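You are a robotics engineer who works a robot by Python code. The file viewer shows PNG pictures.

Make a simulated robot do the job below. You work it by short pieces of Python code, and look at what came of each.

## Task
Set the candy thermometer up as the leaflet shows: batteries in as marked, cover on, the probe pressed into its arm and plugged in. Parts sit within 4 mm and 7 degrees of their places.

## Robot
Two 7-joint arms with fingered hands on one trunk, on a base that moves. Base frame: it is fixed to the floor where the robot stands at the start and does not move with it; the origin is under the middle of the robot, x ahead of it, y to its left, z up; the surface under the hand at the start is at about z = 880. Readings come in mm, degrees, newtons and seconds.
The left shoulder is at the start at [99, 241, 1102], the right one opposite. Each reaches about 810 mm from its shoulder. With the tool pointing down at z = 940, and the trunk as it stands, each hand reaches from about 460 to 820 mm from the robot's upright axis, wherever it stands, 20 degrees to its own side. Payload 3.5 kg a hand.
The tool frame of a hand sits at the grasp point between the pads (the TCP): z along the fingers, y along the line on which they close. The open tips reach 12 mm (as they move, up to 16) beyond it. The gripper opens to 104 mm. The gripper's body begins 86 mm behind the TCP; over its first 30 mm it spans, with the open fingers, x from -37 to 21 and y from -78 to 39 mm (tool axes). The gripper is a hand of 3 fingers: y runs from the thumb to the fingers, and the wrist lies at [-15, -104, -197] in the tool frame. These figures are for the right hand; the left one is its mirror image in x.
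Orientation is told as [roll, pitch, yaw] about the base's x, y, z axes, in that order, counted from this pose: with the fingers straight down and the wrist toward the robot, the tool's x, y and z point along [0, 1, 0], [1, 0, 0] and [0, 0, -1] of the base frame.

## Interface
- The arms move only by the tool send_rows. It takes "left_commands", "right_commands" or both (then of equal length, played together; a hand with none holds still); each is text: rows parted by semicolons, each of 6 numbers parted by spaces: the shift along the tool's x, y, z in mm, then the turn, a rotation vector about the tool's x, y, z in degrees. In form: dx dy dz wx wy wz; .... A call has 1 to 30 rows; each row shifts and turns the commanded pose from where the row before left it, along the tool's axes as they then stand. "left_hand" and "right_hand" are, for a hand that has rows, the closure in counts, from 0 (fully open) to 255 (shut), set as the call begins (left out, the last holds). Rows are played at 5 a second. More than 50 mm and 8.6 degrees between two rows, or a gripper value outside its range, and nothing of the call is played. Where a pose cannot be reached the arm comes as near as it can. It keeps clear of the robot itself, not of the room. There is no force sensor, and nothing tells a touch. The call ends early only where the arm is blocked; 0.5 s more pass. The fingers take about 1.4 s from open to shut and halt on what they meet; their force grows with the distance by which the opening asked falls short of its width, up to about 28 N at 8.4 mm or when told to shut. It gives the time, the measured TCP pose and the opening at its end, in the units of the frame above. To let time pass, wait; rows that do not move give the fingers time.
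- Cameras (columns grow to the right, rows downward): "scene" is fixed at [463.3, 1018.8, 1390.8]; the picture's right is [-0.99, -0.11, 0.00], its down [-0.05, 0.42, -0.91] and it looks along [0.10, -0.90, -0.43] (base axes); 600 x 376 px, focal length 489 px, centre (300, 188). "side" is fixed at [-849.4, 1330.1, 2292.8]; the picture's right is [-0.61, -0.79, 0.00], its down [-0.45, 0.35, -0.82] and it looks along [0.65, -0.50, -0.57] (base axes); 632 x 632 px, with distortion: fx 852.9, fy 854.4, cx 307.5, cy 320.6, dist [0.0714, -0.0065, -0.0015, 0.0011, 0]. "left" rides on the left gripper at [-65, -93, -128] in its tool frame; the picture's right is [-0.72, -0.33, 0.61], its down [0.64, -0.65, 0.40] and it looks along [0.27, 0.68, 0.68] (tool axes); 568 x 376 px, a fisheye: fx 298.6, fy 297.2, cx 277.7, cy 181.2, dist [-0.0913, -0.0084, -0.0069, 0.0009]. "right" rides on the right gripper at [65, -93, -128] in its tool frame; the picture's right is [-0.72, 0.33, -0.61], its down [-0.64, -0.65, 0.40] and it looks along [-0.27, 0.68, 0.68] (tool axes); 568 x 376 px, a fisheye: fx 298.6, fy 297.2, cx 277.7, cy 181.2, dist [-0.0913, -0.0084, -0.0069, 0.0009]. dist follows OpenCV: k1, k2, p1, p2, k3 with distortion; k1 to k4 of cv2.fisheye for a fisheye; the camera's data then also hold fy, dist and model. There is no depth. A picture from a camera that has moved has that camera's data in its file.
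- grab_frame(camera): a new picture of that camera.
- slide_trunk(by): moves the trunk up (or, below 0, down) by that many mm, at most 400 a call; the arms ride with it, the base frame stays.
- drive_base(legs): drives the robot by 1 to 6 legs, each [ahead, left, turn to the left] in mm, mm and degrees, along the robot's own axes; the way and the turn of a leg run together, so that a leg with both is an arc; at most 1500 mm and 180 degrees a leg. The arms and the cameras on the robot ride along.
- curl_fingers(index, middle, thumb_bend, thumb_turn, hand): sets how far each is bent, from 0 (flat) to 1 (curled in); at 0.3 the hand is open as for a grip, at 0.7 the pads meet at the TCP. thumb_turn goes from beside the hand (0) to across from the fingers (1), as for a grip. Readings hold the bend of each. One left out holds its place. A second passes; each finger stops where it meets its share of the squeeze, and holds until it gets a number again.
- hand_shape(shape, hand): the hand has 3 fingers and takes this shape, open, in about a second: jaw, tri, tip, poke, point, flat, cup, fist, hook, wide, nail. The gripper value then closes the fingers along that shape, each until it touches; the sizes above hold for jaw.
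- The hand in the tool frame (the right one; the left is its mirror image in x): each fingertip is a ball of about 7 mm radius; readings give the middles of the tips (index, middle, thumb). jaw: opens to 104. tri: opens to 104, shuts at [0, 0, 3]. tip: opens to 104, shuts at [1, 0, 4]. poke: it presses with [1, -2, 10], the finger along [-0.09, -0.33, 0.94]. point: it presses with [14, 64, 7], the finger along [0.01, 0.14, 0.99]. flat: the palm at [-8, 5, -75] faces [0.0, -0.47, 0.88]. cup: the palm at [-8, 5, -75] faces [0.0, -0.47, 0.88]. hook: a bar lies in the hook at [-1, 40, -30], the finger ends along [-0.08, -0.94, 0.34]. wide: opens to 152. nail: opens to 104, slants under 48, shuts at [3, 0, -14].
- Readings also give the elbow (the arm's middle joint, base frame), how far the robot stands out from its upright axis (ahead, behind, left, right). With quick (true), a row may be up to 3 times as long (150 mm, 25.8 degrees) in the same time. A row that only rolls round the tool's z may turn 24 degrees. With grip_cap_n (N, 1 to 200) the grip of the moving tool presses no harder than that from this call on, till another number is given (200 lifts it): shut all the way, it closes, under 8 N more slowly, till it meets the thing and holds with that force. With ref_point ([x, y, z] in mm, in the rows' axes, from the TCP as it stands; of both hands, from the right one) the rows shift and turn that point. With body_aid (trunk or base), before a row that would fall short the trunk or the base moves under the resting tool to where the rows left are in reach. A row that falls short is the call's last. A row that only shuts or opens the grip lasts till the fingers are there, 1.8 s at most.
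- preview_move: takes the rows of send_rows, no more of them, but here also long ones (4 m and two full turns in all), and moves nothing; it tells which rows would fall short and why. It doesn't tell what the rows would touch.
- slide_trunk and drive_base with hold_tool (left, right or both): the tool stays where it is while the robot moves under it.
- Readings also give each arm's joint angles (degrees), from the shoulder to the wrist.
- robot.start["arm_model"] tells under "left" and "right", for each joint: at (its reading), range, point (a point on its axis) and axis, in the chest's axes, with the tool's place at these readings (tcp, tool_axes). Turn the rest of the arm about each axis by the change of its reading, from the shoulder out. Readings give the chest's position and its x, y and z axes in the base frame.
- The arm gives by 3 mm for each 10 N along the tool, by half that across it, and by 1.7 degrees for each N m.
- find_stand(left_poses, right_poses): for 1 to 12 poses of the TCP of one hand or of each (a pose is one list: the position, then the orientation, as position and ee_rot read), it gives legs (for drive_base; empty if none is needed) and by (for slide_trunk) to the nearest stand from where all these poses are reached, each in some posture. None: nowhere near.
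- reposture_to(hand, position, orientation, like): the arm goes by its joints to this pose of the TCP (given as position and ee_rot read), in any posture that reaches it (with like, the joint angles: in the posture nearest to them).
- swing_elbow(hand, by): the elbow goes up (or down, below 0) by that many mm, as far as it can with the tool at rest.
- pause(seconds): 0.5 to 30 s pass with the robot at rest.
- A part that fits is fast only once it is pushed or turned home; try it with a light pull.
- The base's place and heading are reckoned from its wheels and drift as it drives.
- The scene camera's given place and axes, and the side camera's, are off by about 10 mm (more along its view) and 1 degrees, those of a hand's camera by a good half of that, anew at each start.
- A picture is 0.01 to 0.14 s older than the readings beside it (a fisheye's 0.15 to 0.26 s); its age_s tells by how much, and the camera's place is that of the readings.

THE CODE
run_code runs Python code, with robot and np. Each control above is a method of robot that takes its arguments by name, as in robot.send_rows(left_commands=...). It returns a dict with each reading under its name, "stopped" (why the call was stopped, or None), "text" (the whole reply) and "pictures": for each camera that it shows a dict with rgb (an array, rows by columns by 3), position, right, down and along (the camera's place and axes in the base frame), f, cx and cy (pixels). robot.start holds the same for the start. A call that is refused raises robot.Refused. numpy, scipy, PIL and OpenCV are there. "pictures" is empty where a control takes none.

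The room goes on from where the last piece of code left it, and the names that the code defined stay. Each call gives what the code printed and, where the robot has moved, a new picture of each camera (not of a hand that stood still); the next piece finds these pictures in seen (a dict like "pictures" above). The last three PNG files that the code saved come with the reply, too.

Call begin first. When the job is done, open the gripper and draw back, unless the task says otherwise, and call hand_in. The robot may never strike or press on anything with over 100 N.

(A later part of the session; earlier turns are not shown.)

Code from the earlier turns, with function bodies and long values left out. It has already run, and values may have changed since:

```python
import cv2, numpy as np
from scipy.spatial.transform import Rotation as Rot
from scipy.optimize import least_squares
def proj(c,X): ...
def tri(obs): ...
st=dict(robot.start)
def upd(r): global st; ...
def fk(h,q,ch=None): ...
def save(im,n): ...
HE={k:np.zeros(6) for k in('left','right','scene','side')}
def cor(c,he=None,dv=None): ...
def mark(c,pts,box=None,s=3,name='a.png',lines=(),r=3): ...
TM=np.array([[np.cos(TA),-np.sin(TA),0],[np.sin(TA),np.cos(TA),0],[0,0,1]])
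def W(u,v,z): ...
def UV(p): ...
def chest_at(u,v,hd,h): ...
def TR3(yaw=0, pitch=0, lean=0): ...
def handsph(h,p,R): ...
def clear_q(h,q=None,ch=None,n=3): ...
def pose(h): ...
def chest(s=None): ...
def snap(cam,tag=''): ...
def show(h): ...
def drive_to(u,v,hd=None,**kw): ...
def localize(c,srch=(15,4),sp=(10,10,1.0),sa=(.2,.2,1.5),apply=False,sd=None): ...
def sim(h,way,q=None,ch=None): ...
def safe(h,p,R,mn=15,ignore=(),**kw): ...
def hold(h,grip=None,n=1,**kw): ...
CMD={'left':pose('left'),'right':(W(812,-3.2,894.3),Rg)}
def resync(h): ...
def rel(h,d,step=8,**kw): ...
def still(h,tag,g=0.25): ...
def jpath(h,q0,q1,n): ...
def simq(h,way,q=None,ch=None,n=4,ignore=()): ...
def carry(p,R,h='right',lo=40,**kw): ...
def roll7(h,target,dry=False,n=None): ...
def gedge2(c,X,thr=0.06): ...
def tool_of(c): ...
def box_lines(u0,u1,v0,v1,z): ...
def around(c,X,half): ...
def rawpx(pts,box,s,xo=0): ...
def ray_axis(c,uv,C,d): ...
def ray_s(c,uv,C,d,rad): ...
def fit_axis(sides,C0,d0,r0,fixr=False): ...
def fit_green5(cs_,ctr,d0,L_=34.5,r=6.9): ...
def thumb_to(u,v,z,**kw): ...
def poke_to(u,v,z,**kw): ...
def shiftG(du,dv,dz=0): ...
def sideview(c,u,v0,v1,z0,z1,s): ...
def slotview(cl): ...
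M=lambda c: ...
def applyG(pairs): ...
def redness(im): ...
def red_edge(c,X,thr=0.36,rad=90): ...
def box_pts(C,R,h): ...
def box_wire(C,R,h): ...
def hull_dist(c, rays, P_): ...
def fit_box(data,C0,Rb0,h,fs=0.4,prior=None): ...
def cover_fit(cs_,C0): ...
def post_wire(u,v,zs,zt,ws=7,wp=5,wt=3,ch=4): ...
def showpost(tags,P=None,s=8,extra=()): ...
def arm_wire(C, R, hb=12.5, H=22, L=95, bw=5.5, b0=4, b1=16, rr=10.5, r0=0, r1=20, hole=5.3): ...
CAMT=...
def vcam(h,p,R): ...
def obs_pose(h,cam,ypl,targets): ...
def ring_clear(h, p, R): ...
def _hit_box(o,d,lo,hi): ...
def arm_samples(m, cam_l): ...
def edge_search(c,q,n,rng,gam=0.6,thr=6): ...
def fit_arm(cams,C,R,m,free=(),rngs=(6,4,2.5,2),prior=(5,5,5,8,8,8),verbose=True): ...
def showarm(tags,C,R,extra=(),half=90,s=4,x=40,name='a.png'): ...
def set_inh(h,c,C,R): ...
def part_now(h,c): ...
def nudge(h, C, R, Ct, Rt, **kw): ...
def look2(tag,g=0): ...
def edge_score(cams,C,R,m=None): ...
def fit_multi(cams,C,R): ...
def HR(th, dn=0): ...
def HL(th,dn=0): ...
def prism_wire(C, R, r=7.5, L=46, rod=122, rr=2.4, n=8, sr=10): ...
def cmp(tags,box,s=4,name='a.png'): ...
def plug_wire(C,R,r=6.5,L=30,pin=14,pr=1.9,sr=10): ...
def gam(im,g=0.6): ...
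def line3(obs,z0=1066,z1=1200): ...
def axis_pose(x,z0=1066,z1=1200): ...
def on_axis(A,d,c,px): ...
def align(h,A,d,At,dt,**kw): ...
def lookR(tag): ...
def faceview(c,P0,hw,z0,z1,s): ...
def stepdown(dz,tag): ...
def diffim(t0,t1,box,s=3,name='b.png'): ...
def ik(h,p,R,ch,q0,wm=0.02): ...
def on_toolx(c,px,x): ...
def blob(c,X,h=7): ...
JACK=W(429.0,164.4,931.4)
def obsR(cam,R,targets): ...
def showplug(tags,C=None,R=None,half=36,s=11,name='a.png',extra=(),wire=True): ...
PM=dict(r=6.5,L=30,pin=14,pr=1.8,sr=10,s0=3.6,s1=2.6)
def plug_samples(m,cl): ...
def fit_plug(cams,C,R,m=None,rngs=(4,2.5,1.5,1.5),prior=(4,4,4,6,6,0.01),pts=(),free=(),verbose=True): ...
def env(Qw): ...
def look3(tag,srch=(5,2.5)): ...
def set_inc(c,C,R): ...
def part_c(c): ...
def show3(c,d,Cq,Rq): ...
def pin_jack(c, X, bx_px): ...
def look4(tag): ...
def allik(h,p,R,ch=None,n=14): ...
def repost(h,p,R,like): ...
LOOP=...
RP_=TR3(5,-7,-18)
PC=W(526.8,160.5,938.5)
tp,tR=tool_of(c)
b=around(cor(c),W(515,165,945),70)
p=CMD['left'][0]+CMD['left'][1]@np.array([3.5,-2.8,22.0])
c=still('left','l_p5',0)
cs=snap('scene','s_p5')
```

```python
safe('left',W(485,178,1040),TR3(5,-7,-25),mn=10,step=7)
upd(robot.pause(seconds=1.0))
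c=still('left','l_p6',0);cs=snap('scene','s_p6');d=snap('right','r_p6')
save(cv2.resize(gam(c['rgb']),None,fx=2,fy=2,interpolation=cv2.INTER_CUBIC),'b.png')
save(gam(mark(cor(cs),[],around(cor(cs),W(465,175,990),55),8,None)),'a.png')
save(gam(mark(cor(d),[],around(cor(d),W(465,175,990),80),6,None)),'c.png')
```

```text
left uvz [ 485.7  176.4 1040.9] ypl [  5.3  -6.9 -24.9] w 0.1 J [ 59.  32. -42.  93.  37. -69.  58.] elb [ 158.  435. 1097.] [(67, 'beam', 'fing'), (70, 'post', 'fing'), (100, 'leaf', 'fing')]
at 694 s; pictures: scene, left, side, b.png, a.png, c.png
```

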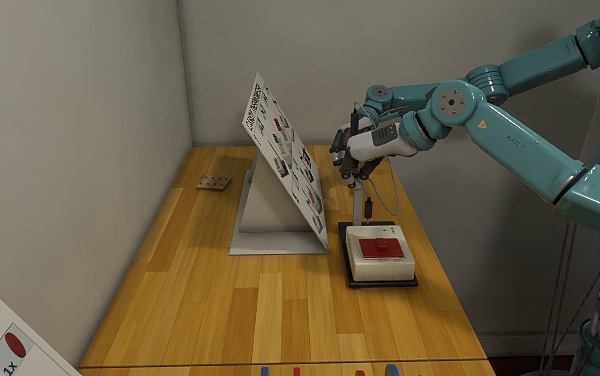

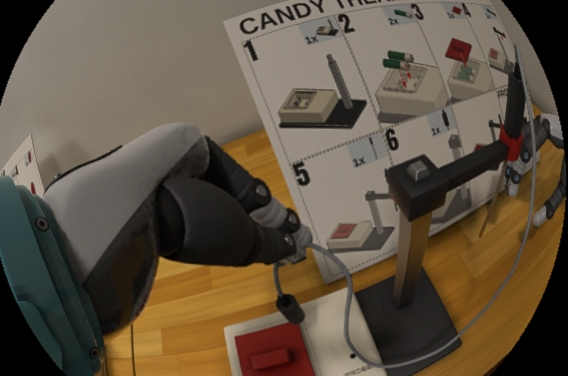

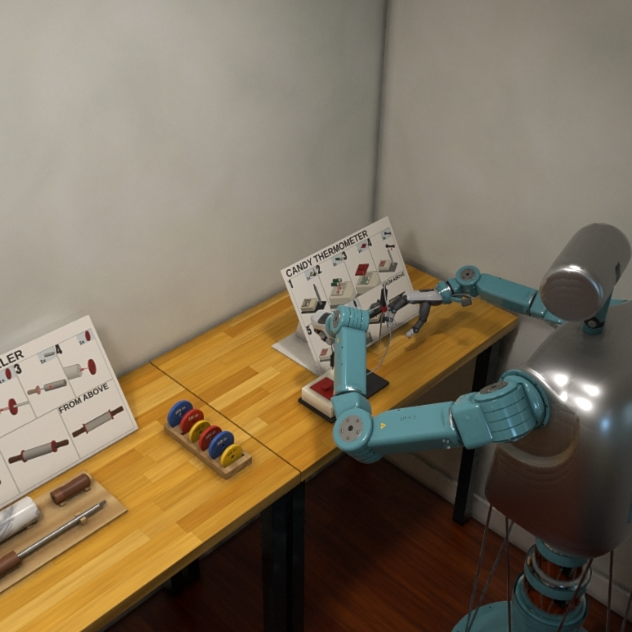

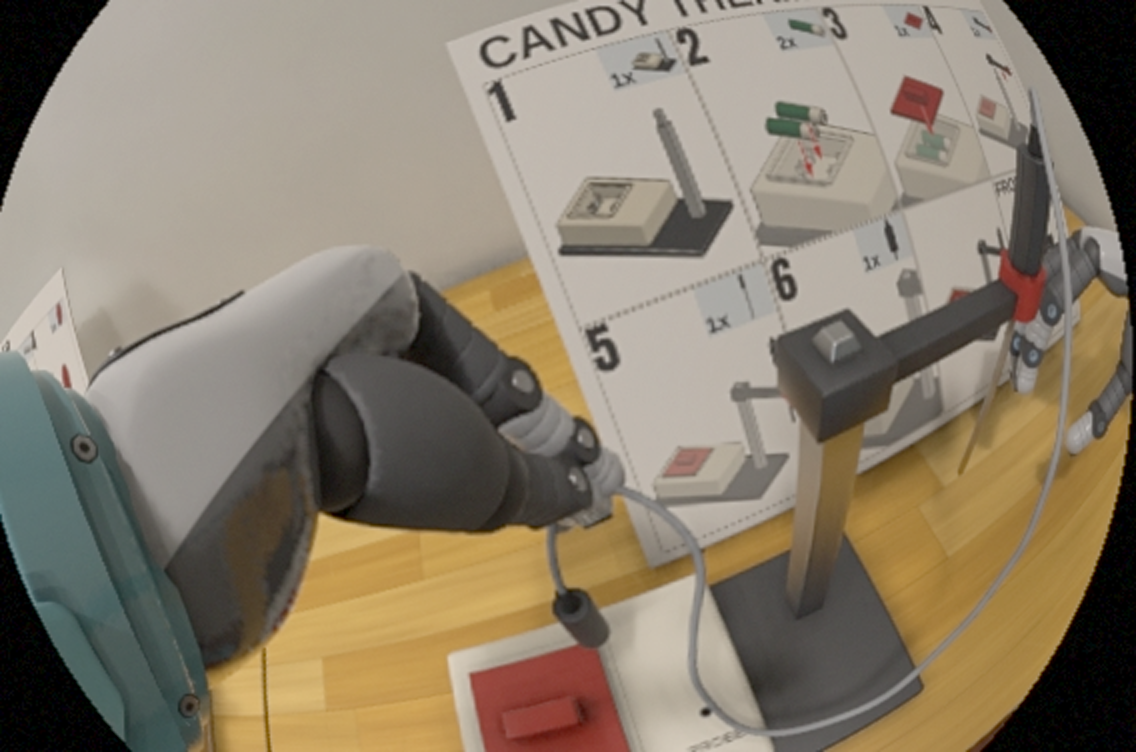

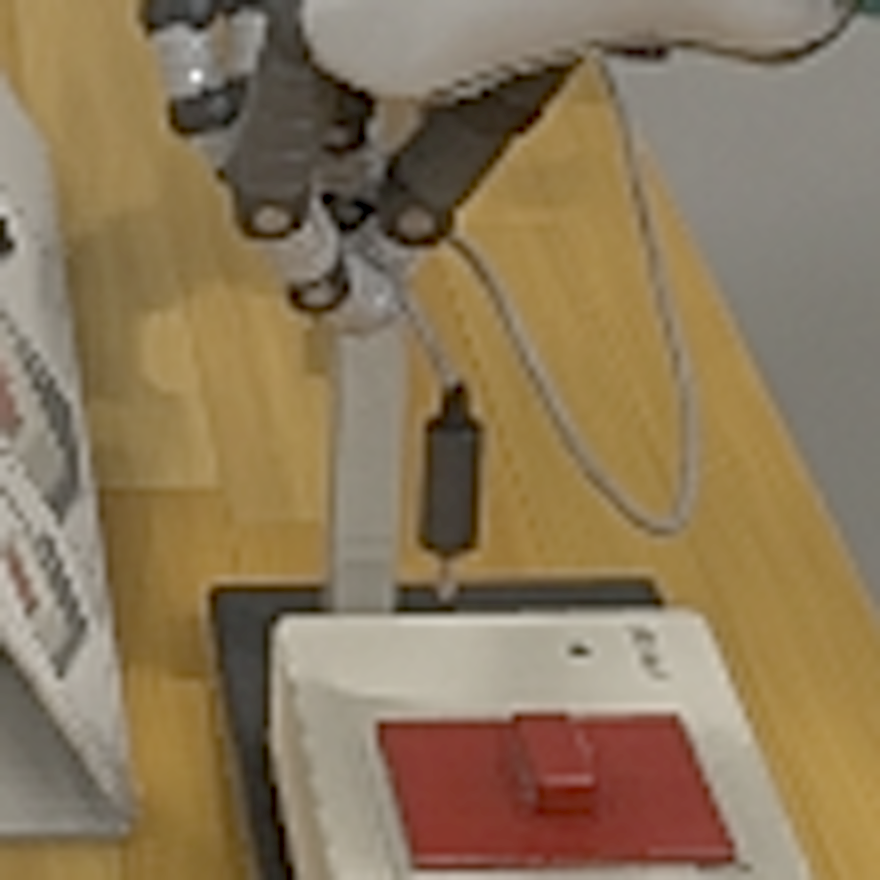

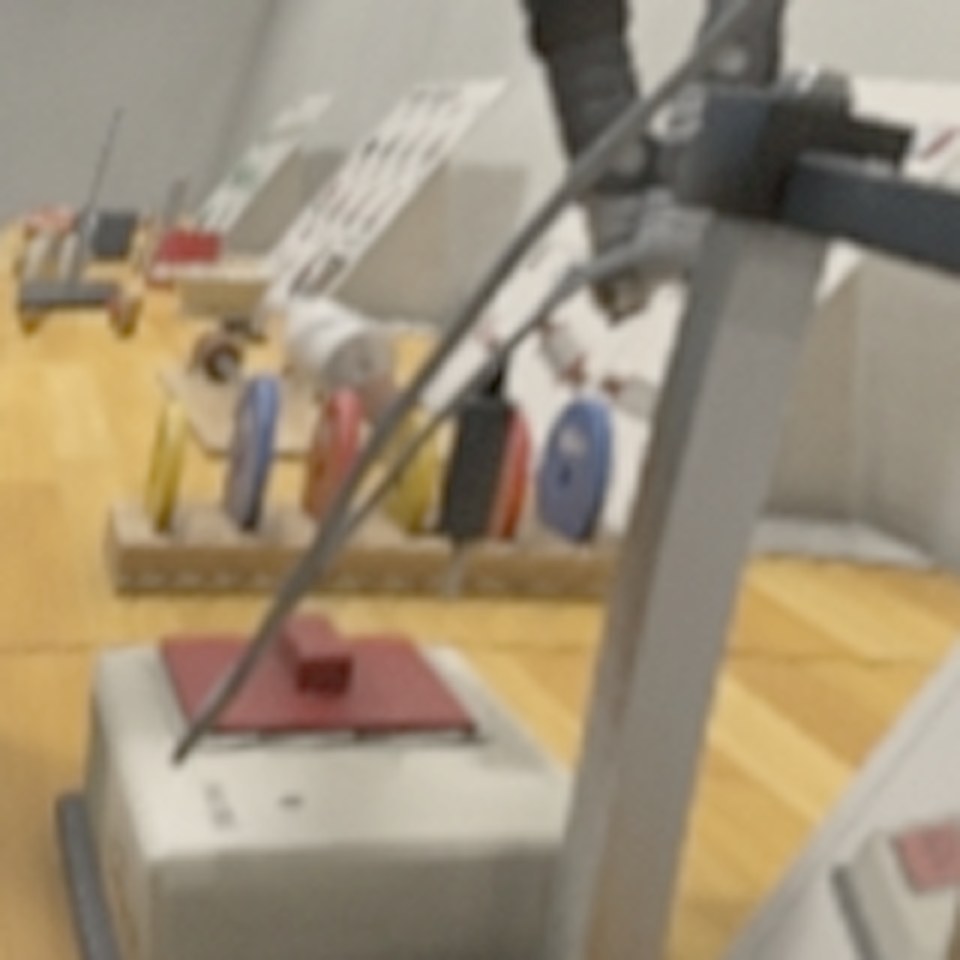

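```python
RLh=CMD['left'][1];pLh=W(488,262,1050);pRh=W(468,284,1008)
qR0=[40,-8,-64,69,128,47,-14];qL0=st['left_joint angles']
for (u,v,hd) in[(-166,186,-6),(-140,200,-6),(-140,230,0),(-160,230,0),(-120,250,0),(-140,200,8),(-120,280,-6)]:
    ch=chest_at(u,v,hd,135);o=[]
    for h,p,R,q0 in(('right',pRh,HR(35,10),qR0),('right',JACK+[0,0,20],HR(35,10),qR0),('right',JACK+[0,0,20],HR(45,10),qR0),('left',pLh,RLh,qL0)):
        q,e,m=ik(h,p,R,ch,q0);o.append('%s e%.0f m%.0f %s'%(q.round(),e,m,clear_q(h,q,ch,1)[0]))
    print((u,v,hd));print('   '+'\n   '.join(o))
```

```text
(-166, 186, -6)
   [ 49. -17. -65.  58. 132.  60. -13.] e0 m6 (62, 'body', 'palm')
   [ 30.   2. -54.  83. 126.  51. -20.] e0 m25 (17, 'body', 'fing')
   [ 33.   9. -55.  85. 134.  41. -22.] e0 m30 (17, 'body', 'fing')
   [ 65.  33. -50.  93.  39. -68.  64.] e0 m47 (137, 'body', 'fing')
(-140, 200, -6)
   [ 44. -13. -64.  70. 131.  63. -19.] e0 m10 (62, 'body', 'palm')
   [ 25.   5. -52.  90. 125.  52. -23.] e0 m28 (17, 'body', 'fing')
   [ 29.  13. -55.  93. 134.  43. -24.] e0 m30 (17, 'body', 'fing')
   [ 67.  35. -55.  99.  38. -69.  72.] e0 m45 (137, 'body', 'fing')
(-140, 230, 0)
   [ 36.  -3. -54.  84. 130.  63. -26.] e0 m20 (62, 'body', 'palm')
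   [ 18.  12. -43. 100. 126.  50. -27.] e0 m35 (17, 'body', 'fing')
   [ 22.  21. -47. 101. 135.  42. -25.] e0 m29 (17, 'body', 'fing')
   [ 76.  24. -67.  90.  40. -65.  75.] e0 m47 (137, 'body', 'fing')
(-160, 230, 0)
   [ 39.  -4. -54.  79. 131.  61. -24.] e0 m19 (62, 'body', 'palm')
   [ 21.  11. -42.  96. 127.  49. -26.] e0 m34 (17, 'body', 'fing')
   [ 24.  19. -45.  97. 136.  40. -25.] e0 m28 (17, 'body', 'fing')
   [ 78.  22. -68.  83.  41. -62.  73.] e0 m45 (137, 'body', 'fing')
(-120, 250, 0)
   [ 31.  -0. -53.  92. 129.  63. -30.] e0 m23 (62, 'body', 'palm')
   [ 13.  14. -40. 105. 126.  49. -28.] e0 m37 (17, 'body', 'fing')
   [ 17.  25. -44. 106. 135.  42. -25.] e0 m29 (17, 'body', 'fing')
   [ 77.  23. -70.  94.  38. -67.  81.] e0 m46 (137, 'body', 'fing')
(-140, 200, 8)
   [ 33.  -2. -50.  87. 126.  66. -27.] e0 m21 (62, 'body', 'palm')
   [ 11.  10. -35. 104. 122.  52. -28.] e0 m33 (17, 'body', 'fing')
   [ 13.  19. -37. 106. 132.  44. -28.] e0 m32 (17, 'body', 'fing')
   [ 81.  17. -72.  81.  45. -58.  70.] e0 m40 (137, 'body', 'fing')
(-120, 280, -6)
   [ 33.  -1. -55.  90. 132.  59. -30.] e0 m22 (62, 'body', 'palm')
   [ 18.  16. -45. 102. 130.  46. -27.] e0 m34 (17, 'body', 'fing')
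   [ 26.  27. -54. 103. 138.  41. -19.] e0 m26 (17, 'body', 'fing')
   [ 75.  27. -67.  98.  34. -72.  85.] e0 m43 (137, 'body', 'fing')
at 694 s; pictures: none, as the robot has not moved
```

```python
resync('right');Rr=CMD['right'][1]
q0=sim('right',[(W(400,-110,1000),Rr),(W(300,-130,1040),Rr)])
pB=W(280,-70,1020);RB=HR(35,10)
sols=allik('right',pB,RB)
for q1,m in sols:
    tr=[q0+(q1-q0)*t for t in np.linspace(0,1,21)]
    print(q1.round(),min(clear_q('right',q,None,1)[0] for q in tr),[UV(fk('right',q)[0]).round().tolist() for q in tr[::4]])
```

```text
sim [ 400. -110. 1000.] [ 54.  37. -43.  75. 108. -50. -31.] err 0 elb [  49. -348. 1087.] min (41, 'rwall', 'elbow') end [(41, 'rwall', 'elbow'), (101, 'beam', 'fing')]
 sim [ 300. -130. 1040.] [ 43.  57. -39. 105. 110. -43. -19.] err 0 elb [ -35. -417. 1110.] min (-28, 'rwall', 'elbow') end [(-28, 'rwall', 'elbow'), (171, 'table', 'fing')]
    [  2.  25. -39. 133. 137.  54. -41.] margin 11 elb [-142. -275.  959.] [(114, 'rwall', 'elbow'), (141, 'table', 'fing')]
    [-14.  -6. -17. 133. -21. -33.  92.] margin 11 elb [-206. -115.  950.] [(141, 'table', 'fing'), (214, 'beam', 'fing')]
    [ 31.  42. -71. 133. 137.  76. -16.] margin 11 elb [ -45. -357. 1026.] [(32, 'rwall', 'elbow'), (141, 'table', 'fing')]
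    [ -8.  10. -26. 133. -36. -42. 119.] margin 11 elb [-185. -197.  944.] [(141, 'table', 'fing'), (192, 'rwall', 'elbow')]
[  2.  25. -39. 133. 137.  54. -41.] (-28, 'rwall', 'elbow') [[300.0, -130.0, 1040.0], [304.0, -62.0, 1061.0], [306.0, -30.0, 1083.0], [309.0, -29.0, 1089.0], [304.0, -48.0, 1068.0], [280.0, -70.0, 1020.0]]
[-14.  -6. -17. 133. -21. -33.  92.] (-28, 'rwall', 'elbow') [[300.0, -130.0, 1040.0], [289.0, -58.0, 991.0], [284.0, -4.0, 979.0], [288.0, 18.0, 991.0], [292.0, -5.0, 1010.0], [280.0, -70.0, 1020.0]]
[ 31.  42. -71. 133. 137.  76. -16.] (-28, 'rwall', 'elbow') [[300.0, -130.0, 1040.0], [313.0, -70.0, 1065.0], [320.0, -39.0, 1086.0], [321.0, -35.0, 1088.0], [310.0, -48.0, 1065.0], [280.0, -70.0, 1020.0]]
[ -8.  10. -26. 133. -36. -42. 119.] (-28, 'rwall', 'elbow') [[300.0, -130.0, 1040.0], [287.0, -79.0, 975.0], [283.0, -38.0, 946.0], [286.0, -16.0, 949.0], [290.0, -25.0, 978.0], [280.0, -70.0, 1020.0]]
at 694 s; pictures: none, as the robot has not moved
```

```python
safe('right',W(430,-70,990),Rr,mn=25,step=20)
upd(robot.swing_elbow(hand='right',by=-70));resync('right');show('right')
Rr=CMD['right'][1]
q0=sim('right',[(W(340,-70,1030),Rr)])
pB=W(320,-70,1020);RB=HR(35,10)
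sols=allik('right',pB,RB)
for q1,m in sols:
    tr=[q0+(q1-q0)*t for t in np.linspace(0,1,21)]
    print(q1.round(),min(clear_q('right',q,None,1)[0] for q in tr),[UV(fk('right',q)[0]).round().tolist() for q in tr[::4]])
```

```text
right uvz [429.1 -69.6 988.3] ypl [ 32.7 -25.2  30. ] w 41.9 J [ 58.  29. -48.  65. 107. -48. -33.] elb [  78. -316. 1090.] [(55, 'beam', 'fing'), (61, 'probe', 'fing'), (77, 'rwall', 'elbow')]
right uvz [428.8 -69.4 988.2] ypl [ 32.9 -25.1  30. ] w 41.9 J [ 49.  14. -15.  65.  78. -67. -32.] elb [  76. -249. 1046.] [(55, 'beam', 'fing'), (61, 'probe', 'fing'), (112, 'table', 'fing')]
 sim [ 340.  -70. 1030.] [ 35.  22. -12.  98.  76. -70. -13.] err 0 elb [  14. -285. 1010.] min (56, 'beam', 'fing') end [(104, 'rwall', 'elbow'), (105, 'beam', 'fing')]
    [ -4.   1. -20. 126. -27. -37. 106.] margin 18 elb [-157. -154.  941.] [(129, 'table', 'fing'), (181, 'beam', 'fing')]
    [  76.   39. -115.  126.  -28.  -90. -167.] margin 5 elb [  77. -355. 1146.] [(34, 'rwall', 'elbow'), (129, 'table', 'fing')]
    [ 10.  25. -40. 125. -39. -54. 140.] margin 19 elb [-103. -276.  964.] [(113, 'rwall', 'elbow'), (129, 'table', 'fing')]
    [ 30.  38. -63. 125. 141.  68. -19.] margin 19 elb [ -40. -340. 1017.] [(49, 'rwall', 'elbow'), (129, 'table', 'fing')]
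[ -4.   1. -20. 126. -27. -37. 106.] (86, 'table', 'fing') [[340.0, -70.0, 1030.0], [348.0, -55.0, 984.0], [353.0, -48.0, 961.0], [352.0, -49.0, 962.0], [342.0, -57.0, 983.0], [320.0, -70.0, 1020.0]]
[  76.   39. -115.  126.  -28.  -90. -167.] (34, 'rwall', 'elbow') [[340.0, -70.0, 1030.0], [348.0, -69.0, 974.0], [369.0, -90.0, 970.0], [379.0, -94.0, 997.0], [361.0, -79.0, 1018.0], [320.0, -70.0, 1020.0]]
[ 10.  25. -40. 125. -39. -54. 140.] (72, 'table', 'fing') [[340.0, -70.0, 1030.0], [344.0, -74.0, 971.0], [350.0, -82.0, 939.0], [353.0, -88.0, 939.0], [346.0, -84.0, 968.0], [320.0, -70.0, 1020.0]]
[ 30.  38. -63. 125. 141.  68. -19.] (49, 'rwall', 'elbow') [[340.0, -70.0, 1030.0], [345.0, -10.0, 1098.0], [339.0, 14.0, 1150.0], [342.0, 3.0, 1162.0], [345.0, -28.0, 1116.0], [320.0, -70.0, 1020.0]]
at 697 s; pictures: scene, right, side
```

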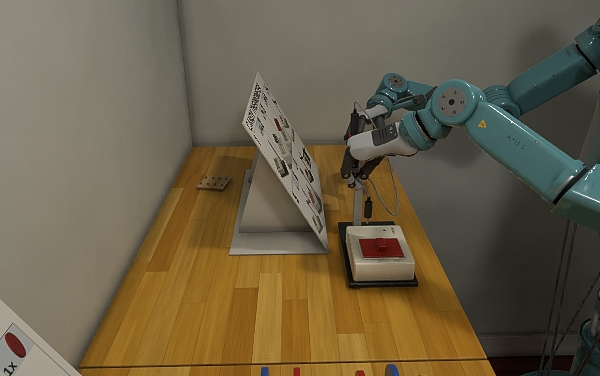

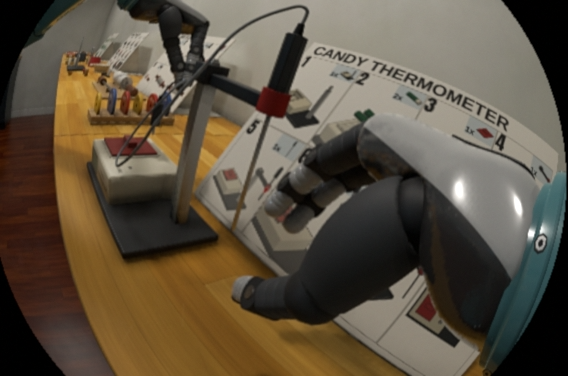

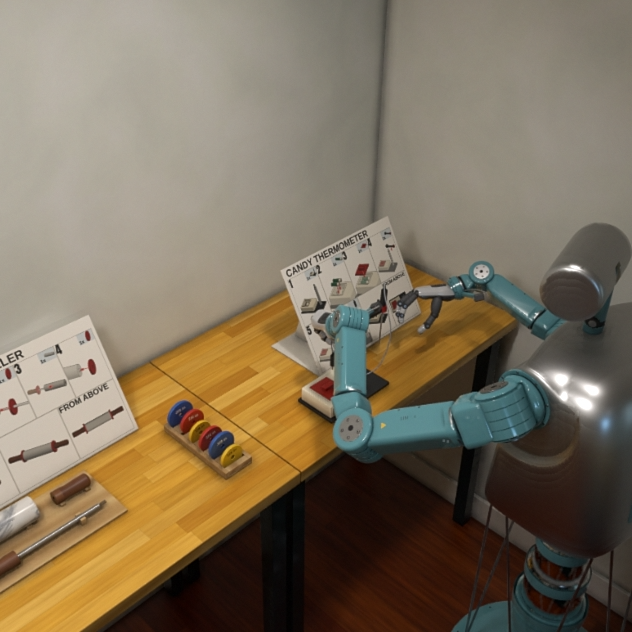

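```python
safe('right',W(335,-50,1030),Rr,mn=40,step=20)
safe('left',pLh,RLh,mn=30,step=8)
r=drive_to(-140,230,0,hold_tool='both');resync('left');resync('right');show('left');show('right')
q0=np.array(st['right_joint angles'])
pB=W(325,20,1020);RB=HR(35,10)
q1,e,m=ik('right',pB,RB,chest(),[10,28,-45,120,135,52,-30]);tr=[q0+(q1-q0)*t for t in np.linspace(0,1,21)]
print(q1.round(),e,m,min(clear_q('right',q,None,1)[0] for q in tr),[UV(fk('right',q)[0]).round().tolist() for q in tr[::4]])
```

```text
right uvz [ 336.   -49.1 1029.5] ypl [ 32.8 -25.1  29.8] w 41.9 J [ 34.  20. -14. 101.  73. -69. -10.] elb [  14. -275. 1007.] [(98, 'beam', 'fing'), (104, 'probe', 'fing'), (111, 'rwall', 'elbow')]
left uvz [ 486.9  261.8 1049. ] ypl [  5.2  -6.9 -24.9] w 0.1 J [ 56.  42. -36.  93.  47. -66.  49.] elb [ 131.  483. 1107.] [(137, 'body', 'fing'), (146, 'leaf', 'fing'), (150, 'beam', 'fing')]
base [-140.5  230.1   -0. ] [664.0, 240.0, 378.0, 518.0]
left uvz [ 488.8  262.3 1048.2] ypl [  5.1  -6.9 -24.8] w 0.1 J [ 63.  16. -48.  88.  30. -72.  62.] elb [ 178.  535. 1101.] [(136, 'body', 'fing'), (145, 'leaf', 'fing'), (150, 'beam', 'fing')]
right uvz [ 337.7  -49.3 1029.6] ypl [ 33.1 -25.2  29.8] w 41.9 J [ 21.  38.  10.  98.  94. -78. -24.] elb [   4. -199. 1020.] [(94, 'beam', 'fing'), (100, 'probe', 'fing'), (152, 'table', 'fing')]
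[  3.  49. -37. 135. 139.  59. -18.] 0.006373516554642451 8.787294284516094 (66, 'probe', 'fing') [[338.0, -48.0, 1029.0], [363.0, 14.0, 1071.0], [370.0, 53.0, 1107.0], [369.0, 63.0, 1118.0], [360.0, 48.0, 1089.0], [325.0, 20.0, 1020.0]]
at 706 s; pictures: scene, right, left, side
```

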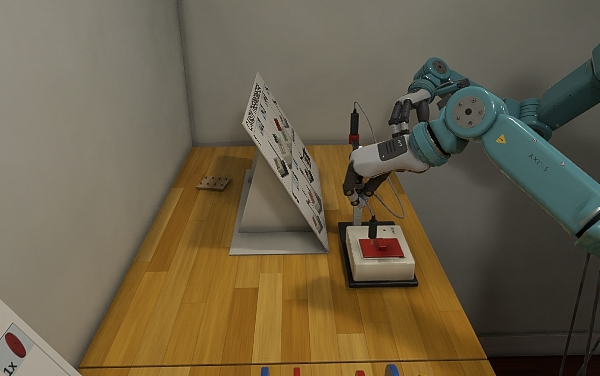

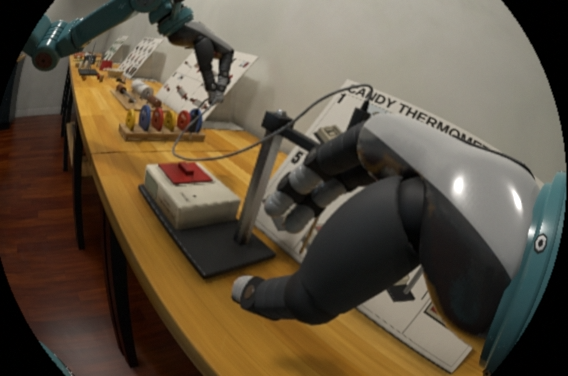

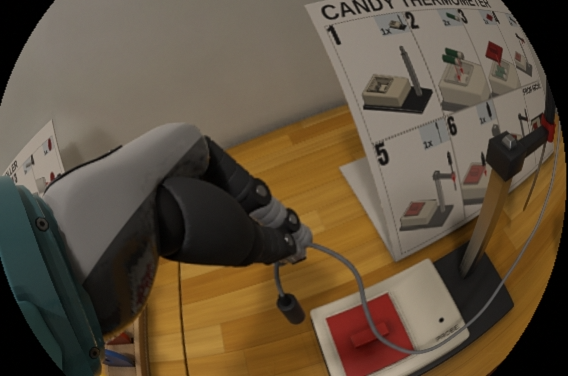

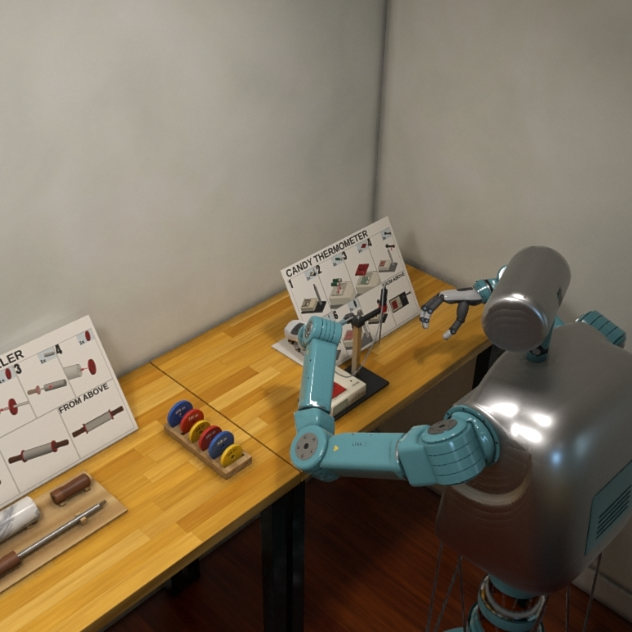

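```python
c=snap('left','l_h0');d=snap('right','r_h0')
localize(c,srch=(20,6,3),sp=(10,10,1));localize(d,srch=(20,6,3),sp=(10,10,1))
L_,R_=cor(c),cor(d)
pr=np.array([(372,88),(355,86),(335,91),(310,107),(285,125),(255,144),(225,156),(200,160),(182,157),(175,148),(182,133),(195,115),(208,101)],float)
pl=np.array([(549,80),(555,110),(555,150),(548,190),(532,232),(510,272),(487,305),(460,330),(435,346),(410,353),(388,346),(374,330),(366,305),(360,280),(345,258),(315,244)],float)
dl=np.concatenate([np.linspace(pl[i],pl[i+1],15,endpoint=False) for i in range(len(pl)-1)])
CORD=[]
for p in pr:
    res=[(sum(e),X) for X,e in (tri([(L_,q),(R_,p)]) for q in dl)]
    e=np.array([r[0] for r in res]);idx=[i for i in range(len(e)) if e[i]<3 and e[i]==e[max(0,i-15):i+16].min()]
    print(p,[(i,UV(res[i][1]).round().tolist(),round(e[i],1)) for i in idx])
```

```text
loc n 33 med 0.07 duvz [-0.78  1.48 -0.29] rot [-0.05 -0.06  0.14]
too few 0
[372.  88.] []
[355.  86.] []
[335.  91.] [(0, [466.0, 30.0, 1118.0], np.float64(1.4))]
[310. 107.] [(17, [451.0, 41.0, 1095.0], np.float64(0.6))]
[285. 125.] [(31, [440.0, 54.0, 1071.0], np.float64(0.4))]
[255. 144.] [(48, [429.0, 74.0, 1042.0], np.float64(1.1))]
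[225. 156.] [(66, [419.0, 104.0, 1015.0], np.float64(0.2)), (209, [518.0, 226.0, 961.0], np.float64(0.5))]
[200. 160.] [(84, [409.0, 136.0, 996.0], np.float64(0.7)), (180, [470.0, 225.0, 955.0], np.float64(0.5))]
[182. 157.] [(102, [402.0, 167.0, 987.0], np.float64(0.2)), (159, [436.0, 225.0, 961.0], np.float64(0.1))]
[175. 148.] [(115, [401.0, 189.0, 990.0], np.float64(0.0)), (147, [419.0, 221.0, 977.0], np.float64(0.1))]
[182. 133.] [(100, [400.0, 176.0, 1015.0], np.float64(0.2)), (162, [430.0, 230.0, 997.0], np.float64(0.3))]
[195. 115.] [(82, [403.0, 160.0, 1044.0], np.float64(0.5)), (182, [446.0, 232.0, 1025.0], np.float64(0.1))]
[208. 101.] [(67, [407.0, 147.0, 1065.0], np.float64(0.6)), (207, [464.0, 235.0, 1048.0], np.float64(0.1))]
at 706 s; pictures: none, as the robot has not moved
```

```python
CORD=np.array([W(*p) for p in[(474,4,1122),(470,15,1135),(466,30,1118),(451,41,1095),(440,54,1071),(429,74,1042),(419,104,1015),(409,136,996),(402,167,987),(401,189,990),(420,220,997),(446,232,1025),(464,235,1048)]])
CD=np.concatenate([np.linspace(CORD[i],CORD[i+1],5) for i in range(len(CORD)-1)])
def cordcl(h,q):
    p,R,_,_=fk(h,q);s=handsph(h,p,R);pts=[x for k in s for x in s[k]]+[(p+R@np.array([0,y,0.]),16) for y in(-25,25)]
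    return min(np.linalg.norm(CD-x,axis=1).min()-r for x,r in pts)
safe('left',W(492,268,1050),TR3(35,-7,-25),mn=30,step=8,astep=3)
safe('right',W(305,-60,1025),CMD['right'][1],mn=40,step=20)
q0=np.array(st['right_joint angles'])
for pB,RB in((W(320,20,1010),HR(45,10)),(W(320,100,1010),HR(35,10)),(W(310,0,1000),HR(55,20))):
    q1,e,m=ik('right',pB,RB,chest(),[10,28,-45,120,135,52,-30]);tr=[q0+(q1-q0)*t for t in np.linspace(0,1,21)]
    print(q1.round(),round(e,1),round(m),min(clear_q('right',q,None,1)[0] for q in tr),round(min(cordcl('right',q) for q in tr)),[UV(fk('right',q)[0]).round().tolist() for q in tr[::4]])
```

```text
left uvz [ 493.   266.3 1051.6] ypl [ 35.3  -7.2 -25.1] w 0.1 J [ 63.   6. -50.  87.   6. -92.  88.] elb [ 183.  479. 1097.] [(130, 'post', 'cam'), (134, 'beam', 'fing'), (139, 'body', 'fing')]
right uvz [ 304.5  -60.2 1023.9] ypl [ 33.1 -25.1  29.7] w 41.9 J [ 13.  39.  16. 104.  96. -79. -24.] elb [ -27. -205. 1014.] [(127, 'beam', 'fing'), (134, 'probe', 'fing'), (155, 'table', 'fing')]
[  5.  61. -41. 133. 137.  48.  -6.] 0.0 11 (87, 'probe', 'fing') 60 [[306.0, -59.0, 1025.0], [333.0, 2.0, 1062.0], [342.0, 46.0, 1089.0], [345.0, 64.0, 1095.0], [342.0, 54.0, 1068.0], [320.0, 20.0, 1010.0]]
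[  1.  28. -40. 132. 131.  59. -34.] 0.0 12 (85, 'probe', 'fing') 52 [[306.0, -59.0, 1025.0], [341.0, 21.0, 1058.0], [357.0, 72.0, 1091.0], [363.0, 93.0, 1102.0], [355.0, 97.0, 1074.0], [320.0, 100.0, 1010.0]]
[  8.  75. -42. 133. 146.  36.  -6.] 0.0 11 (93, 'rwall', 'elbow') 72 [[306.0, -59.0, 1025.0], [324.0, -3.0, 1065.0], [328.0, 40.0, 1090.0], [328.0, 57.0, 1090.0], [327.0, 45.0, 1060.0], [310.0, -0.0, 1000.0]]
at 709 s; pictures: scene, right, left, side
```

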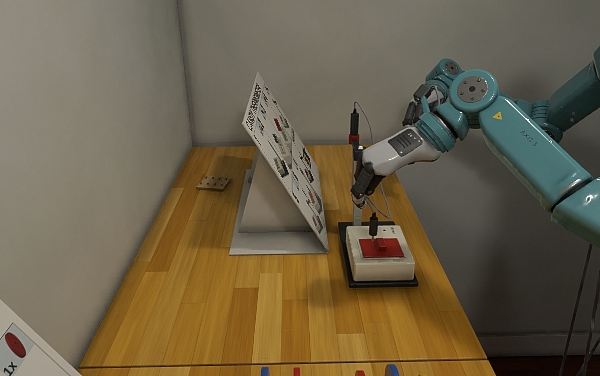

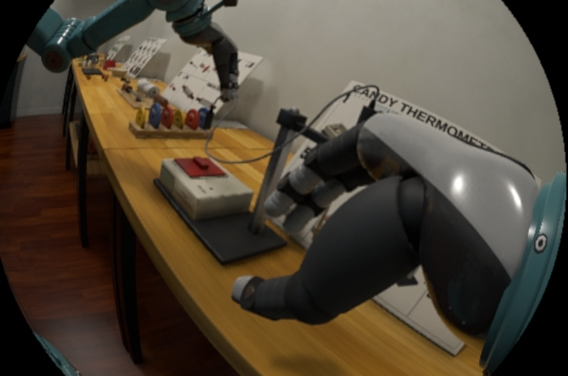

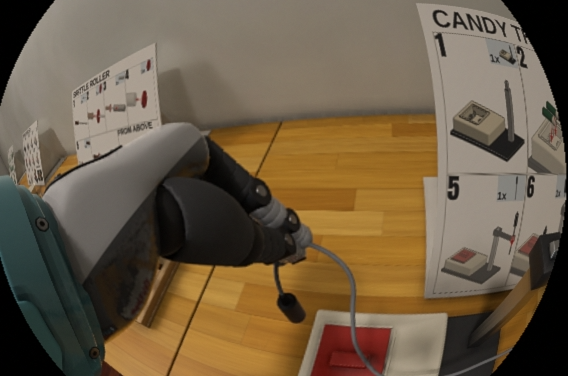

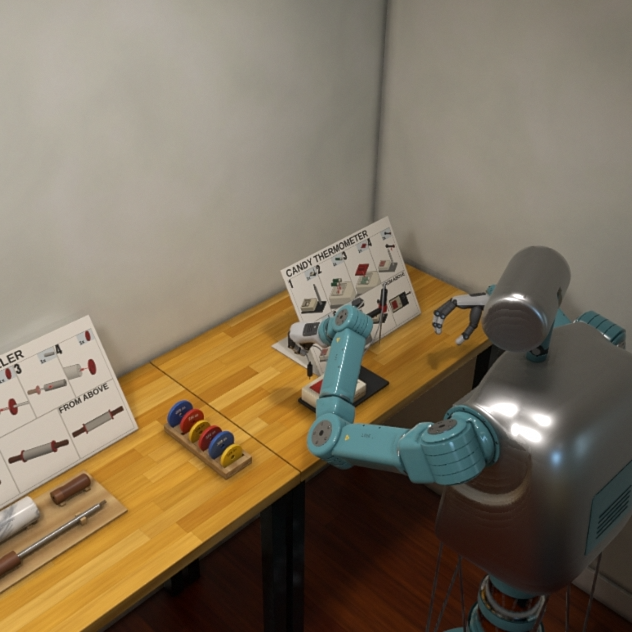

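```python
r=repost('right',W(320,20,1010),HR(45,10),[5,61,-41,133,137,48,-6])
RH=HR(27,10);pH=W(463,276,1008)
sim('right',[(W(325,150,1010),HR(35,10)),(pH-RH[:,2]*110,RH),(pH-RH[:,2]*50,RH),(pH,RH),(JACK+[0,0,45],HR(35,10)),(JACK+[0,0,19],HR(35,10))])
```

```text
right uvz [ 320.3   20.3 1010.1] ypl [-45.   -0.2  80. ] w 41.9 J [  5.  60. -41. 132. 136.  48.  -6.] elb [ -66. -263. 1075.] [(119, 'table', 'fing'), (128, 'rwall', 'elbow'), (136, 'beam', 'fing')]
 sim [ 325.  150. 1010.] [ 14.  25. -55. 126. 128.  70. -29.] err 0 elb [ -27. -116.  966.] min (109, 'body', 'fing') end [(109, 'body', 'fing'), (119, 'table', 'fing')]
 sim [ 366.5  226.8 1027.1] [ 22.   3. -58. 109. 121.  79. -33.] err 0 elb [ 17.  -3. 958.] min (96, 'body', 'fing') end [(96, 'body', 'fing'), (121, 'beam', 'fing')]
 sim [ 419.1  253.6 1016.7] [ 29.  -2. -56.  94. 123.  74. -28.] err 0 elb [ 50.  27. 974.] min (74, 'body', 'fing') end [(74, 'body', 'fing'), (99, 'post', 'fing')]
 sim [ 463.  276. 1008.] [ 35.  -8. -54.  79. 123.  69. -22.] err 0 elb [ 78.  54. 995.] min (63, 'body', 'palm') end [(63, 'body', 'palm'), (96, 'table', 'flange')]
 sim [429.  164.4 976.4] [ 25.  17. -51. 102. 132.  58. -23.] err 0 elb [ 31. -78. 971.] min (33, 'post', 'fing') end [(34, 'post', 'fing'), (39, 'body', 'fing')]
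 sim [429.  164.4 950.4] [ 24.  17. -52.  98. 128.  56. -18.] err 0 elb [ 25. -75. 969.] min (16, 'body', 'fing') end [(16, 'body', 'fing'), (34, 'post', 'fing')]
at 713 s; pictures: scene, right, side
```

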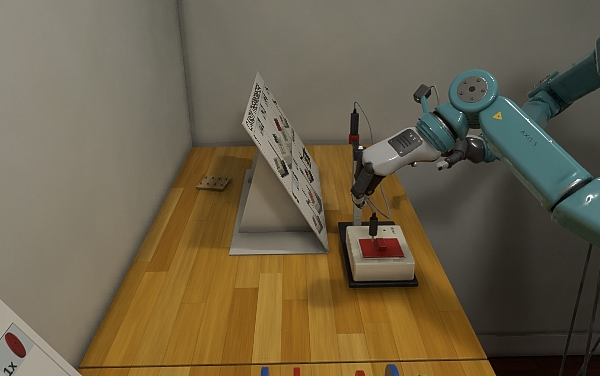

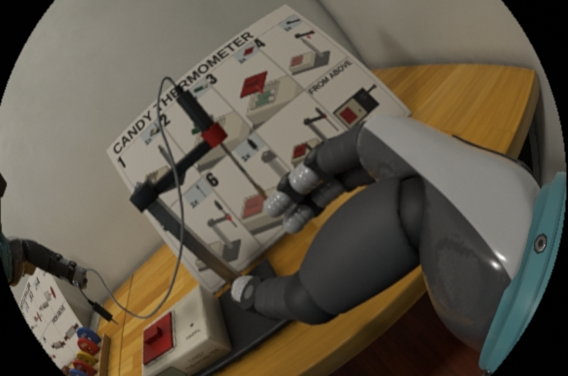

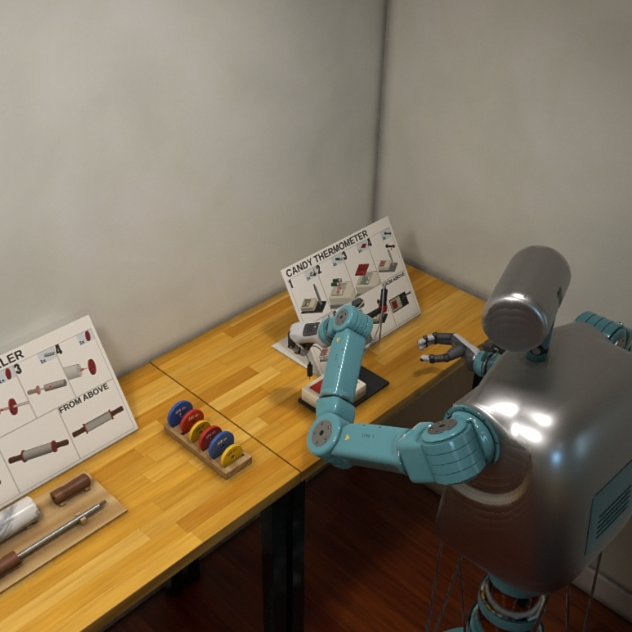

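```python
safe('right',W(325,150,1010),HR(35,10),mn=40,step=25,grip=170)
safe('right',pH-RH[:,2]*110+[0,0,-8],RH,mn=40,step=20)
d=still('right','r_h1',0.3);c=snap('left','l_h1');cs=snap('scene','s_h1')
localize(c,srch=(8,3),sp=(5,5,1));localize(d,srch=(12,4),sp=(8,8,1))
save(cv2.resize(gam(d['rgb']),None,fx=2,fy=2,interpolation=cv2.INTER_CUBIC),'a.png')
br=around(cor(d),pH,45);bl=around(cor(c),pH,45);print(br,bl)
save(np.hstack([gam(mark(cor(d),[pH],br,9,None)),gam(mark(cor(c),[pH],bl,9,None))]),'b.png')
```

```text
right uvz [ 325.2  149.5 1010.1] ypl [-55.    0.3  80. ] w 33.1 J [ 14.  25. -55. 126. 129.  70. -29.] elb [ -27. -118.  963.] [(109, 'body', 'fing'), (119, 'table', 'fing'), (137, 'beam', 'fing')]
right uvz [ 365.6  225.5 1018.5] ypl [-63.2  -0.1  80. ] w 33.7 J [ 22.   3. -58. 108. 121.  78. -31.] elb [ 14.  -6. 956.] [(88, 'body', 'fing'), (121, 'post', 'fing'), (122, 'beam', 'fing')]
loc n 22 med 0.13 duvz [-0.15  1.4  -0.3 ] rot [-0.13 -0.13  0.01]
loc n 42 med 0.12 duvz [0.39 1.7  1.19] rot [ 0.02 -0.17  0.33]
(142, 223, 232, 313) (237, 268, 327, 358)
at 716 s; pictures: scene, right, side, a.png, b.png
```

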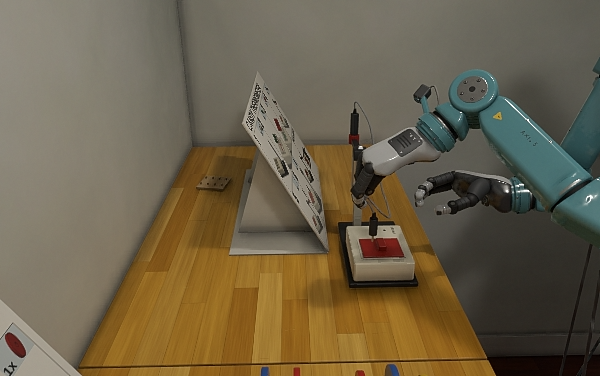

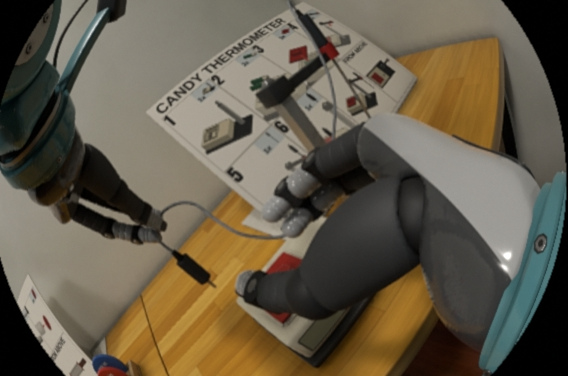

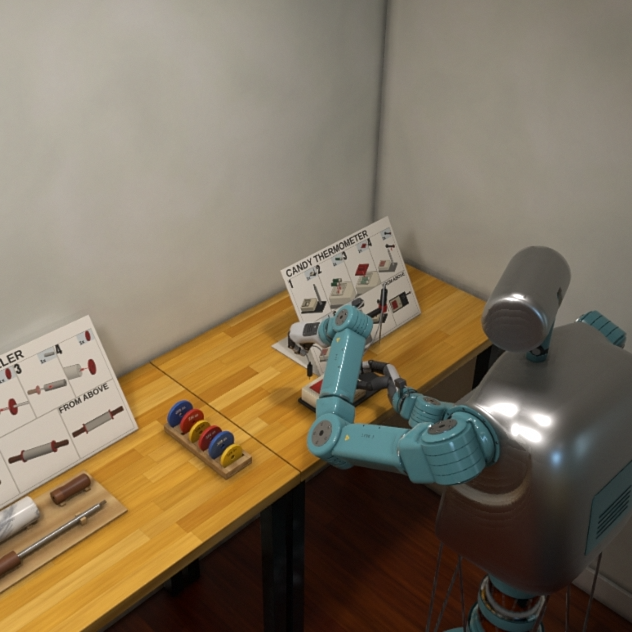

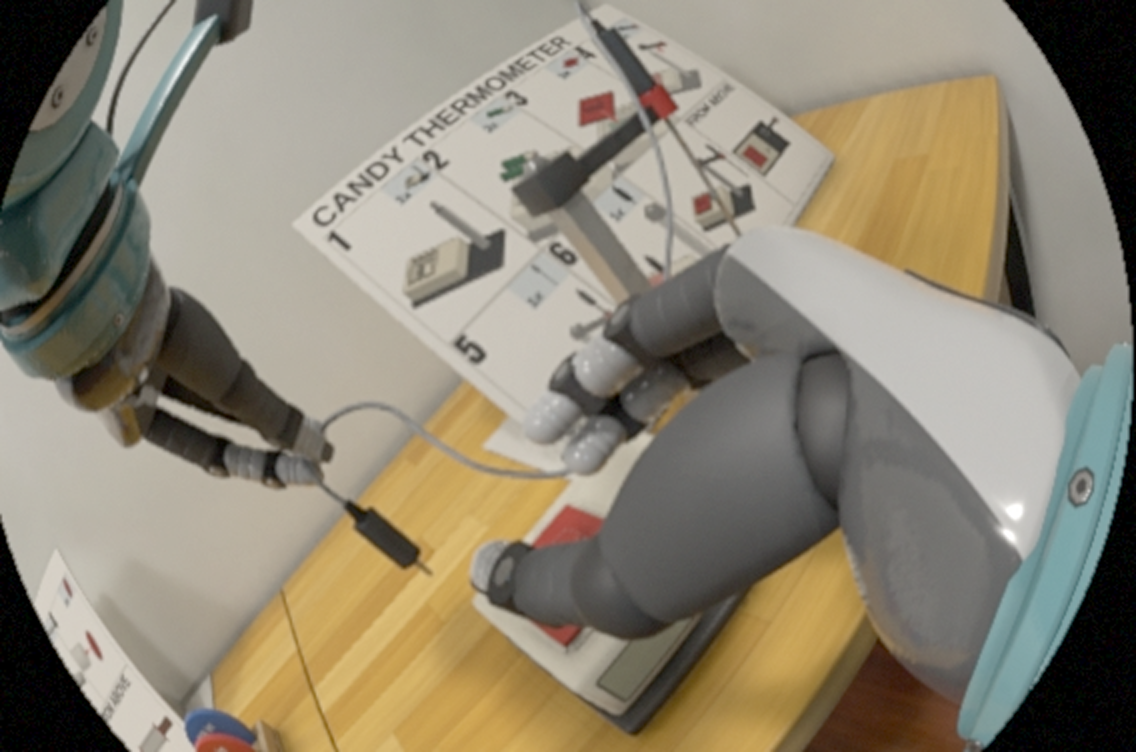

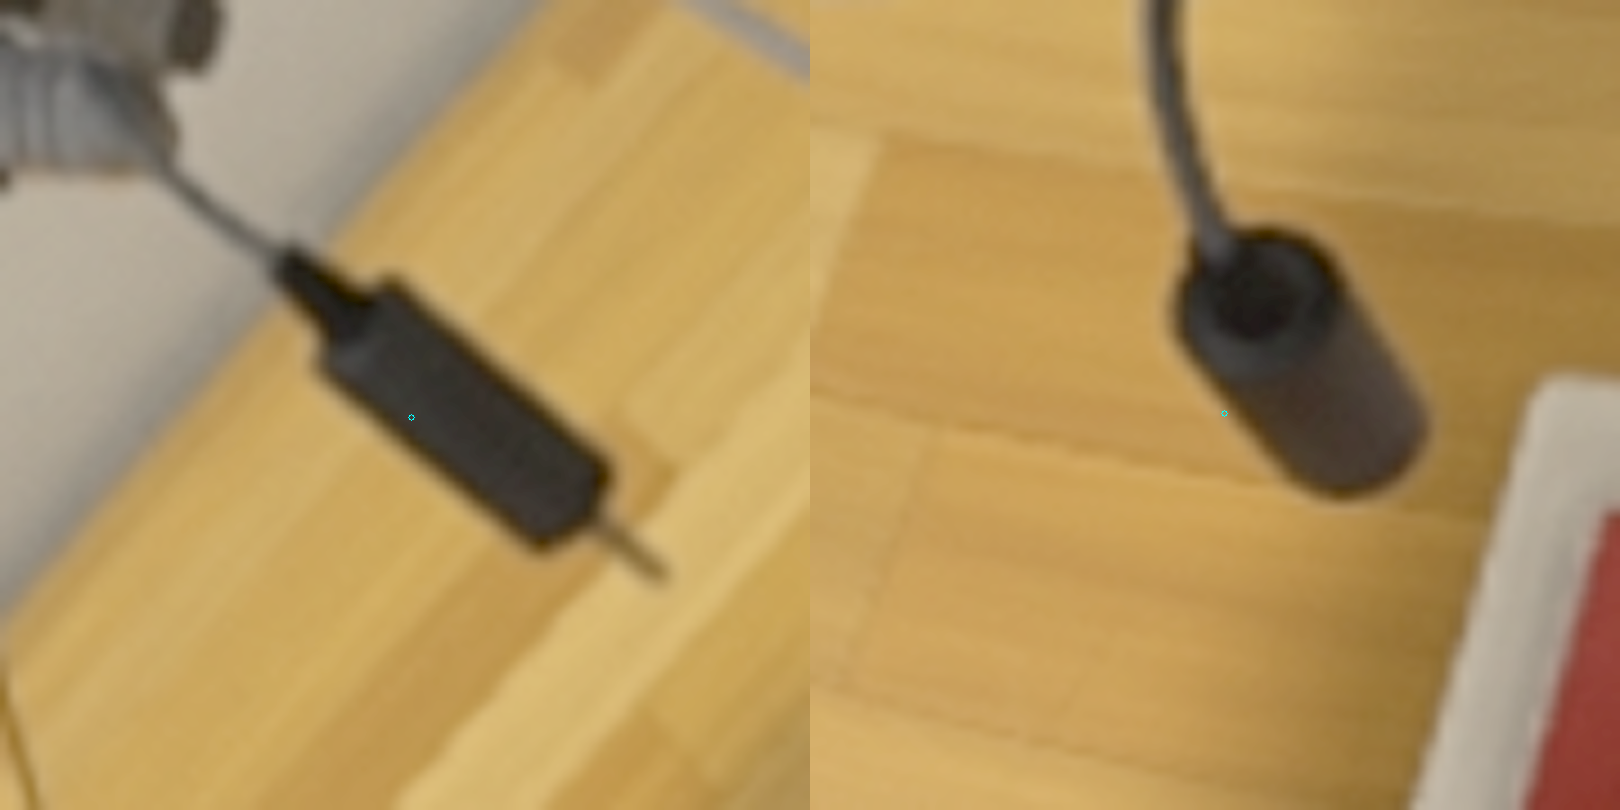

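```python
def fitp(cams,C,R,m=None,rngs=(4,2.5,1.5,1.5),prior=(4,4,4,6,6,0.01),mask=None,free=(),verbose=True):
    m=dict(m or PM)
    for rng in rngs:
        obs=[]
        for c in cams:
            S=plug_samples(m,R.T@(c['position']-C));X=np.array([f(m,t) for f,t in S])@R.T+C;X2=np.array([f(m,t+0.005) for f,t in S])@R.T+C
            q=proj(c,X);tn=proj(c,X2)-q;tn/=np.linalg.norm(tn,axis=1)[:,None]+1e-9;nn=np.c_[-tn[:,1],tn[:,0]];keep=[];Xl=(X-C)@R;cl_=R.T@(c['position']-C)
            for i in range(len(S)):
                if mask and mask(c,q[i],Xl[i]):continue
                if Xl[i,2]<-1 and cl_[2]>0 and -Xl[i,2]*np.hypot(cl_[0],cl_[1])/cl_[2]<7.5:continue
                if Xl[i,2]>30.5 and (Xl[i,2]-30)*np.hypot(cl_[0],cl_[1])/max(cl_[2],1)<6:continue
                r=edge_search(c,q[i],nn[i],min(rng,1.5) if Xl[i,2]<-1 else rng,thr=8)
                if r:keep.append((S[i],q[i]+r[0]*nn[i],nn[i],min(1,r[1]/25)))
            obs.append((c,keep))
        def geo(x):
            mm=dict(m)
            for k,d in zip(free,x[6:]):mm[k]=m[k]+d
            return C+x[:3],R@Rot.from_rotvec(x[3:6],degrees=True).as_matrix(),mm
        def f(x):
            C_,R_,mm=geo(x);o=[]
            for c,keep in obs:
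                if not keep:continue
                X=np.array([k[0][0](mm,k[0][1]) for k in keep])@R_.T+C_
                o.append(((proj(c,X)-np.array([k[1] for k in keep]))*np.array([k[2] for k in keep])).sum(1)*np.array([k[3] for k in keep]))
            return np.r_[np.concatenate(o),0.4*x[:6]/np.array(prior),0.3*x[6:]]
        s=least_squares(f,np.zeros(6+len(free)),loss='cauchy',f_scale=max(0.35,rng/5));C,R,m=geo(s.x)
    if verbose:
        d=UV(R[:,2]);print('plug base',np.array2string(UV(C),precision=2),'tip',np.array2string(UV(C-R[:,2]*m['pin']),precision=2),'tilt u %.1f v %.1f'%(np.degrees(d[0]),np.degrees(d[1])),'n',[len(k) for _,k in obs],'inl',np.mean(np.abs(s.fun)<0.5).round(2),{k:round(m[k],2) for k in free})
    return C,R,m
L_,R_=cor(c),cor(d)
X,e=tri([(R_,rawpx([(357,325)],br,9)[0]),(L_,rawpx([(1258,303)],bl,9,810)[0])]);print(UV(X),e)
Cp,Rp,m_=fitp([L_,R_],X-[0,0,30],TM.copy(),free=('r','L','pin'))
save(np.hstack([gam(mark(R_,[],br,9,None,lines=plug_wire(Cp,Rp))),gam(mark(L_,[],bl,9,None,lines=plug_wire(Cp,Rp)))]),'b.png')
print(CAMT['right'][0],CAMT['left'][0],HE)
for cc in(c,d):
    tp,tR=tool_of(cc);print(cc['cam'],UV(tp),tR.T@(cor(cc)['position']-tp))
```

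```text
[ 470.   273.1 1015.7] [0.035848515991758596, 0.04904399090116935]
plug base [469.8  273.07 986.71] tip [469.78 273.02 972.71] tilt u 0.1 v 0.2 n [38, 57] inl 1.0 {'r': np.float64(6.46), 'L': np.float64(28.5), 'pin': np.float64(14.01)}
[  65.  -93. -128.] [ -65.  -93. -128.] {'left': array([-4.3, -6.3, -6.2, -0.3, -0. , -0.1]), 'right': array([ 2.1, -0.1,  3.8,  0.6,  0.5, -0.1]), 'scene': array([ -1.4,  -5.3, -14.3,  -0.4,  -0.7,   0.5]), 'side': array([ -4.3,  -1.4, -11.8,  -0.2,   0.3,  -0.6])}
left [ 492.9  267.9 1051. ] [ -67.1  -90.6 -137.4]
right [ 365.8  227.4 1019.7] [  62.9  -87.8 -124.8]
at 716 s; pictures: b.png
```

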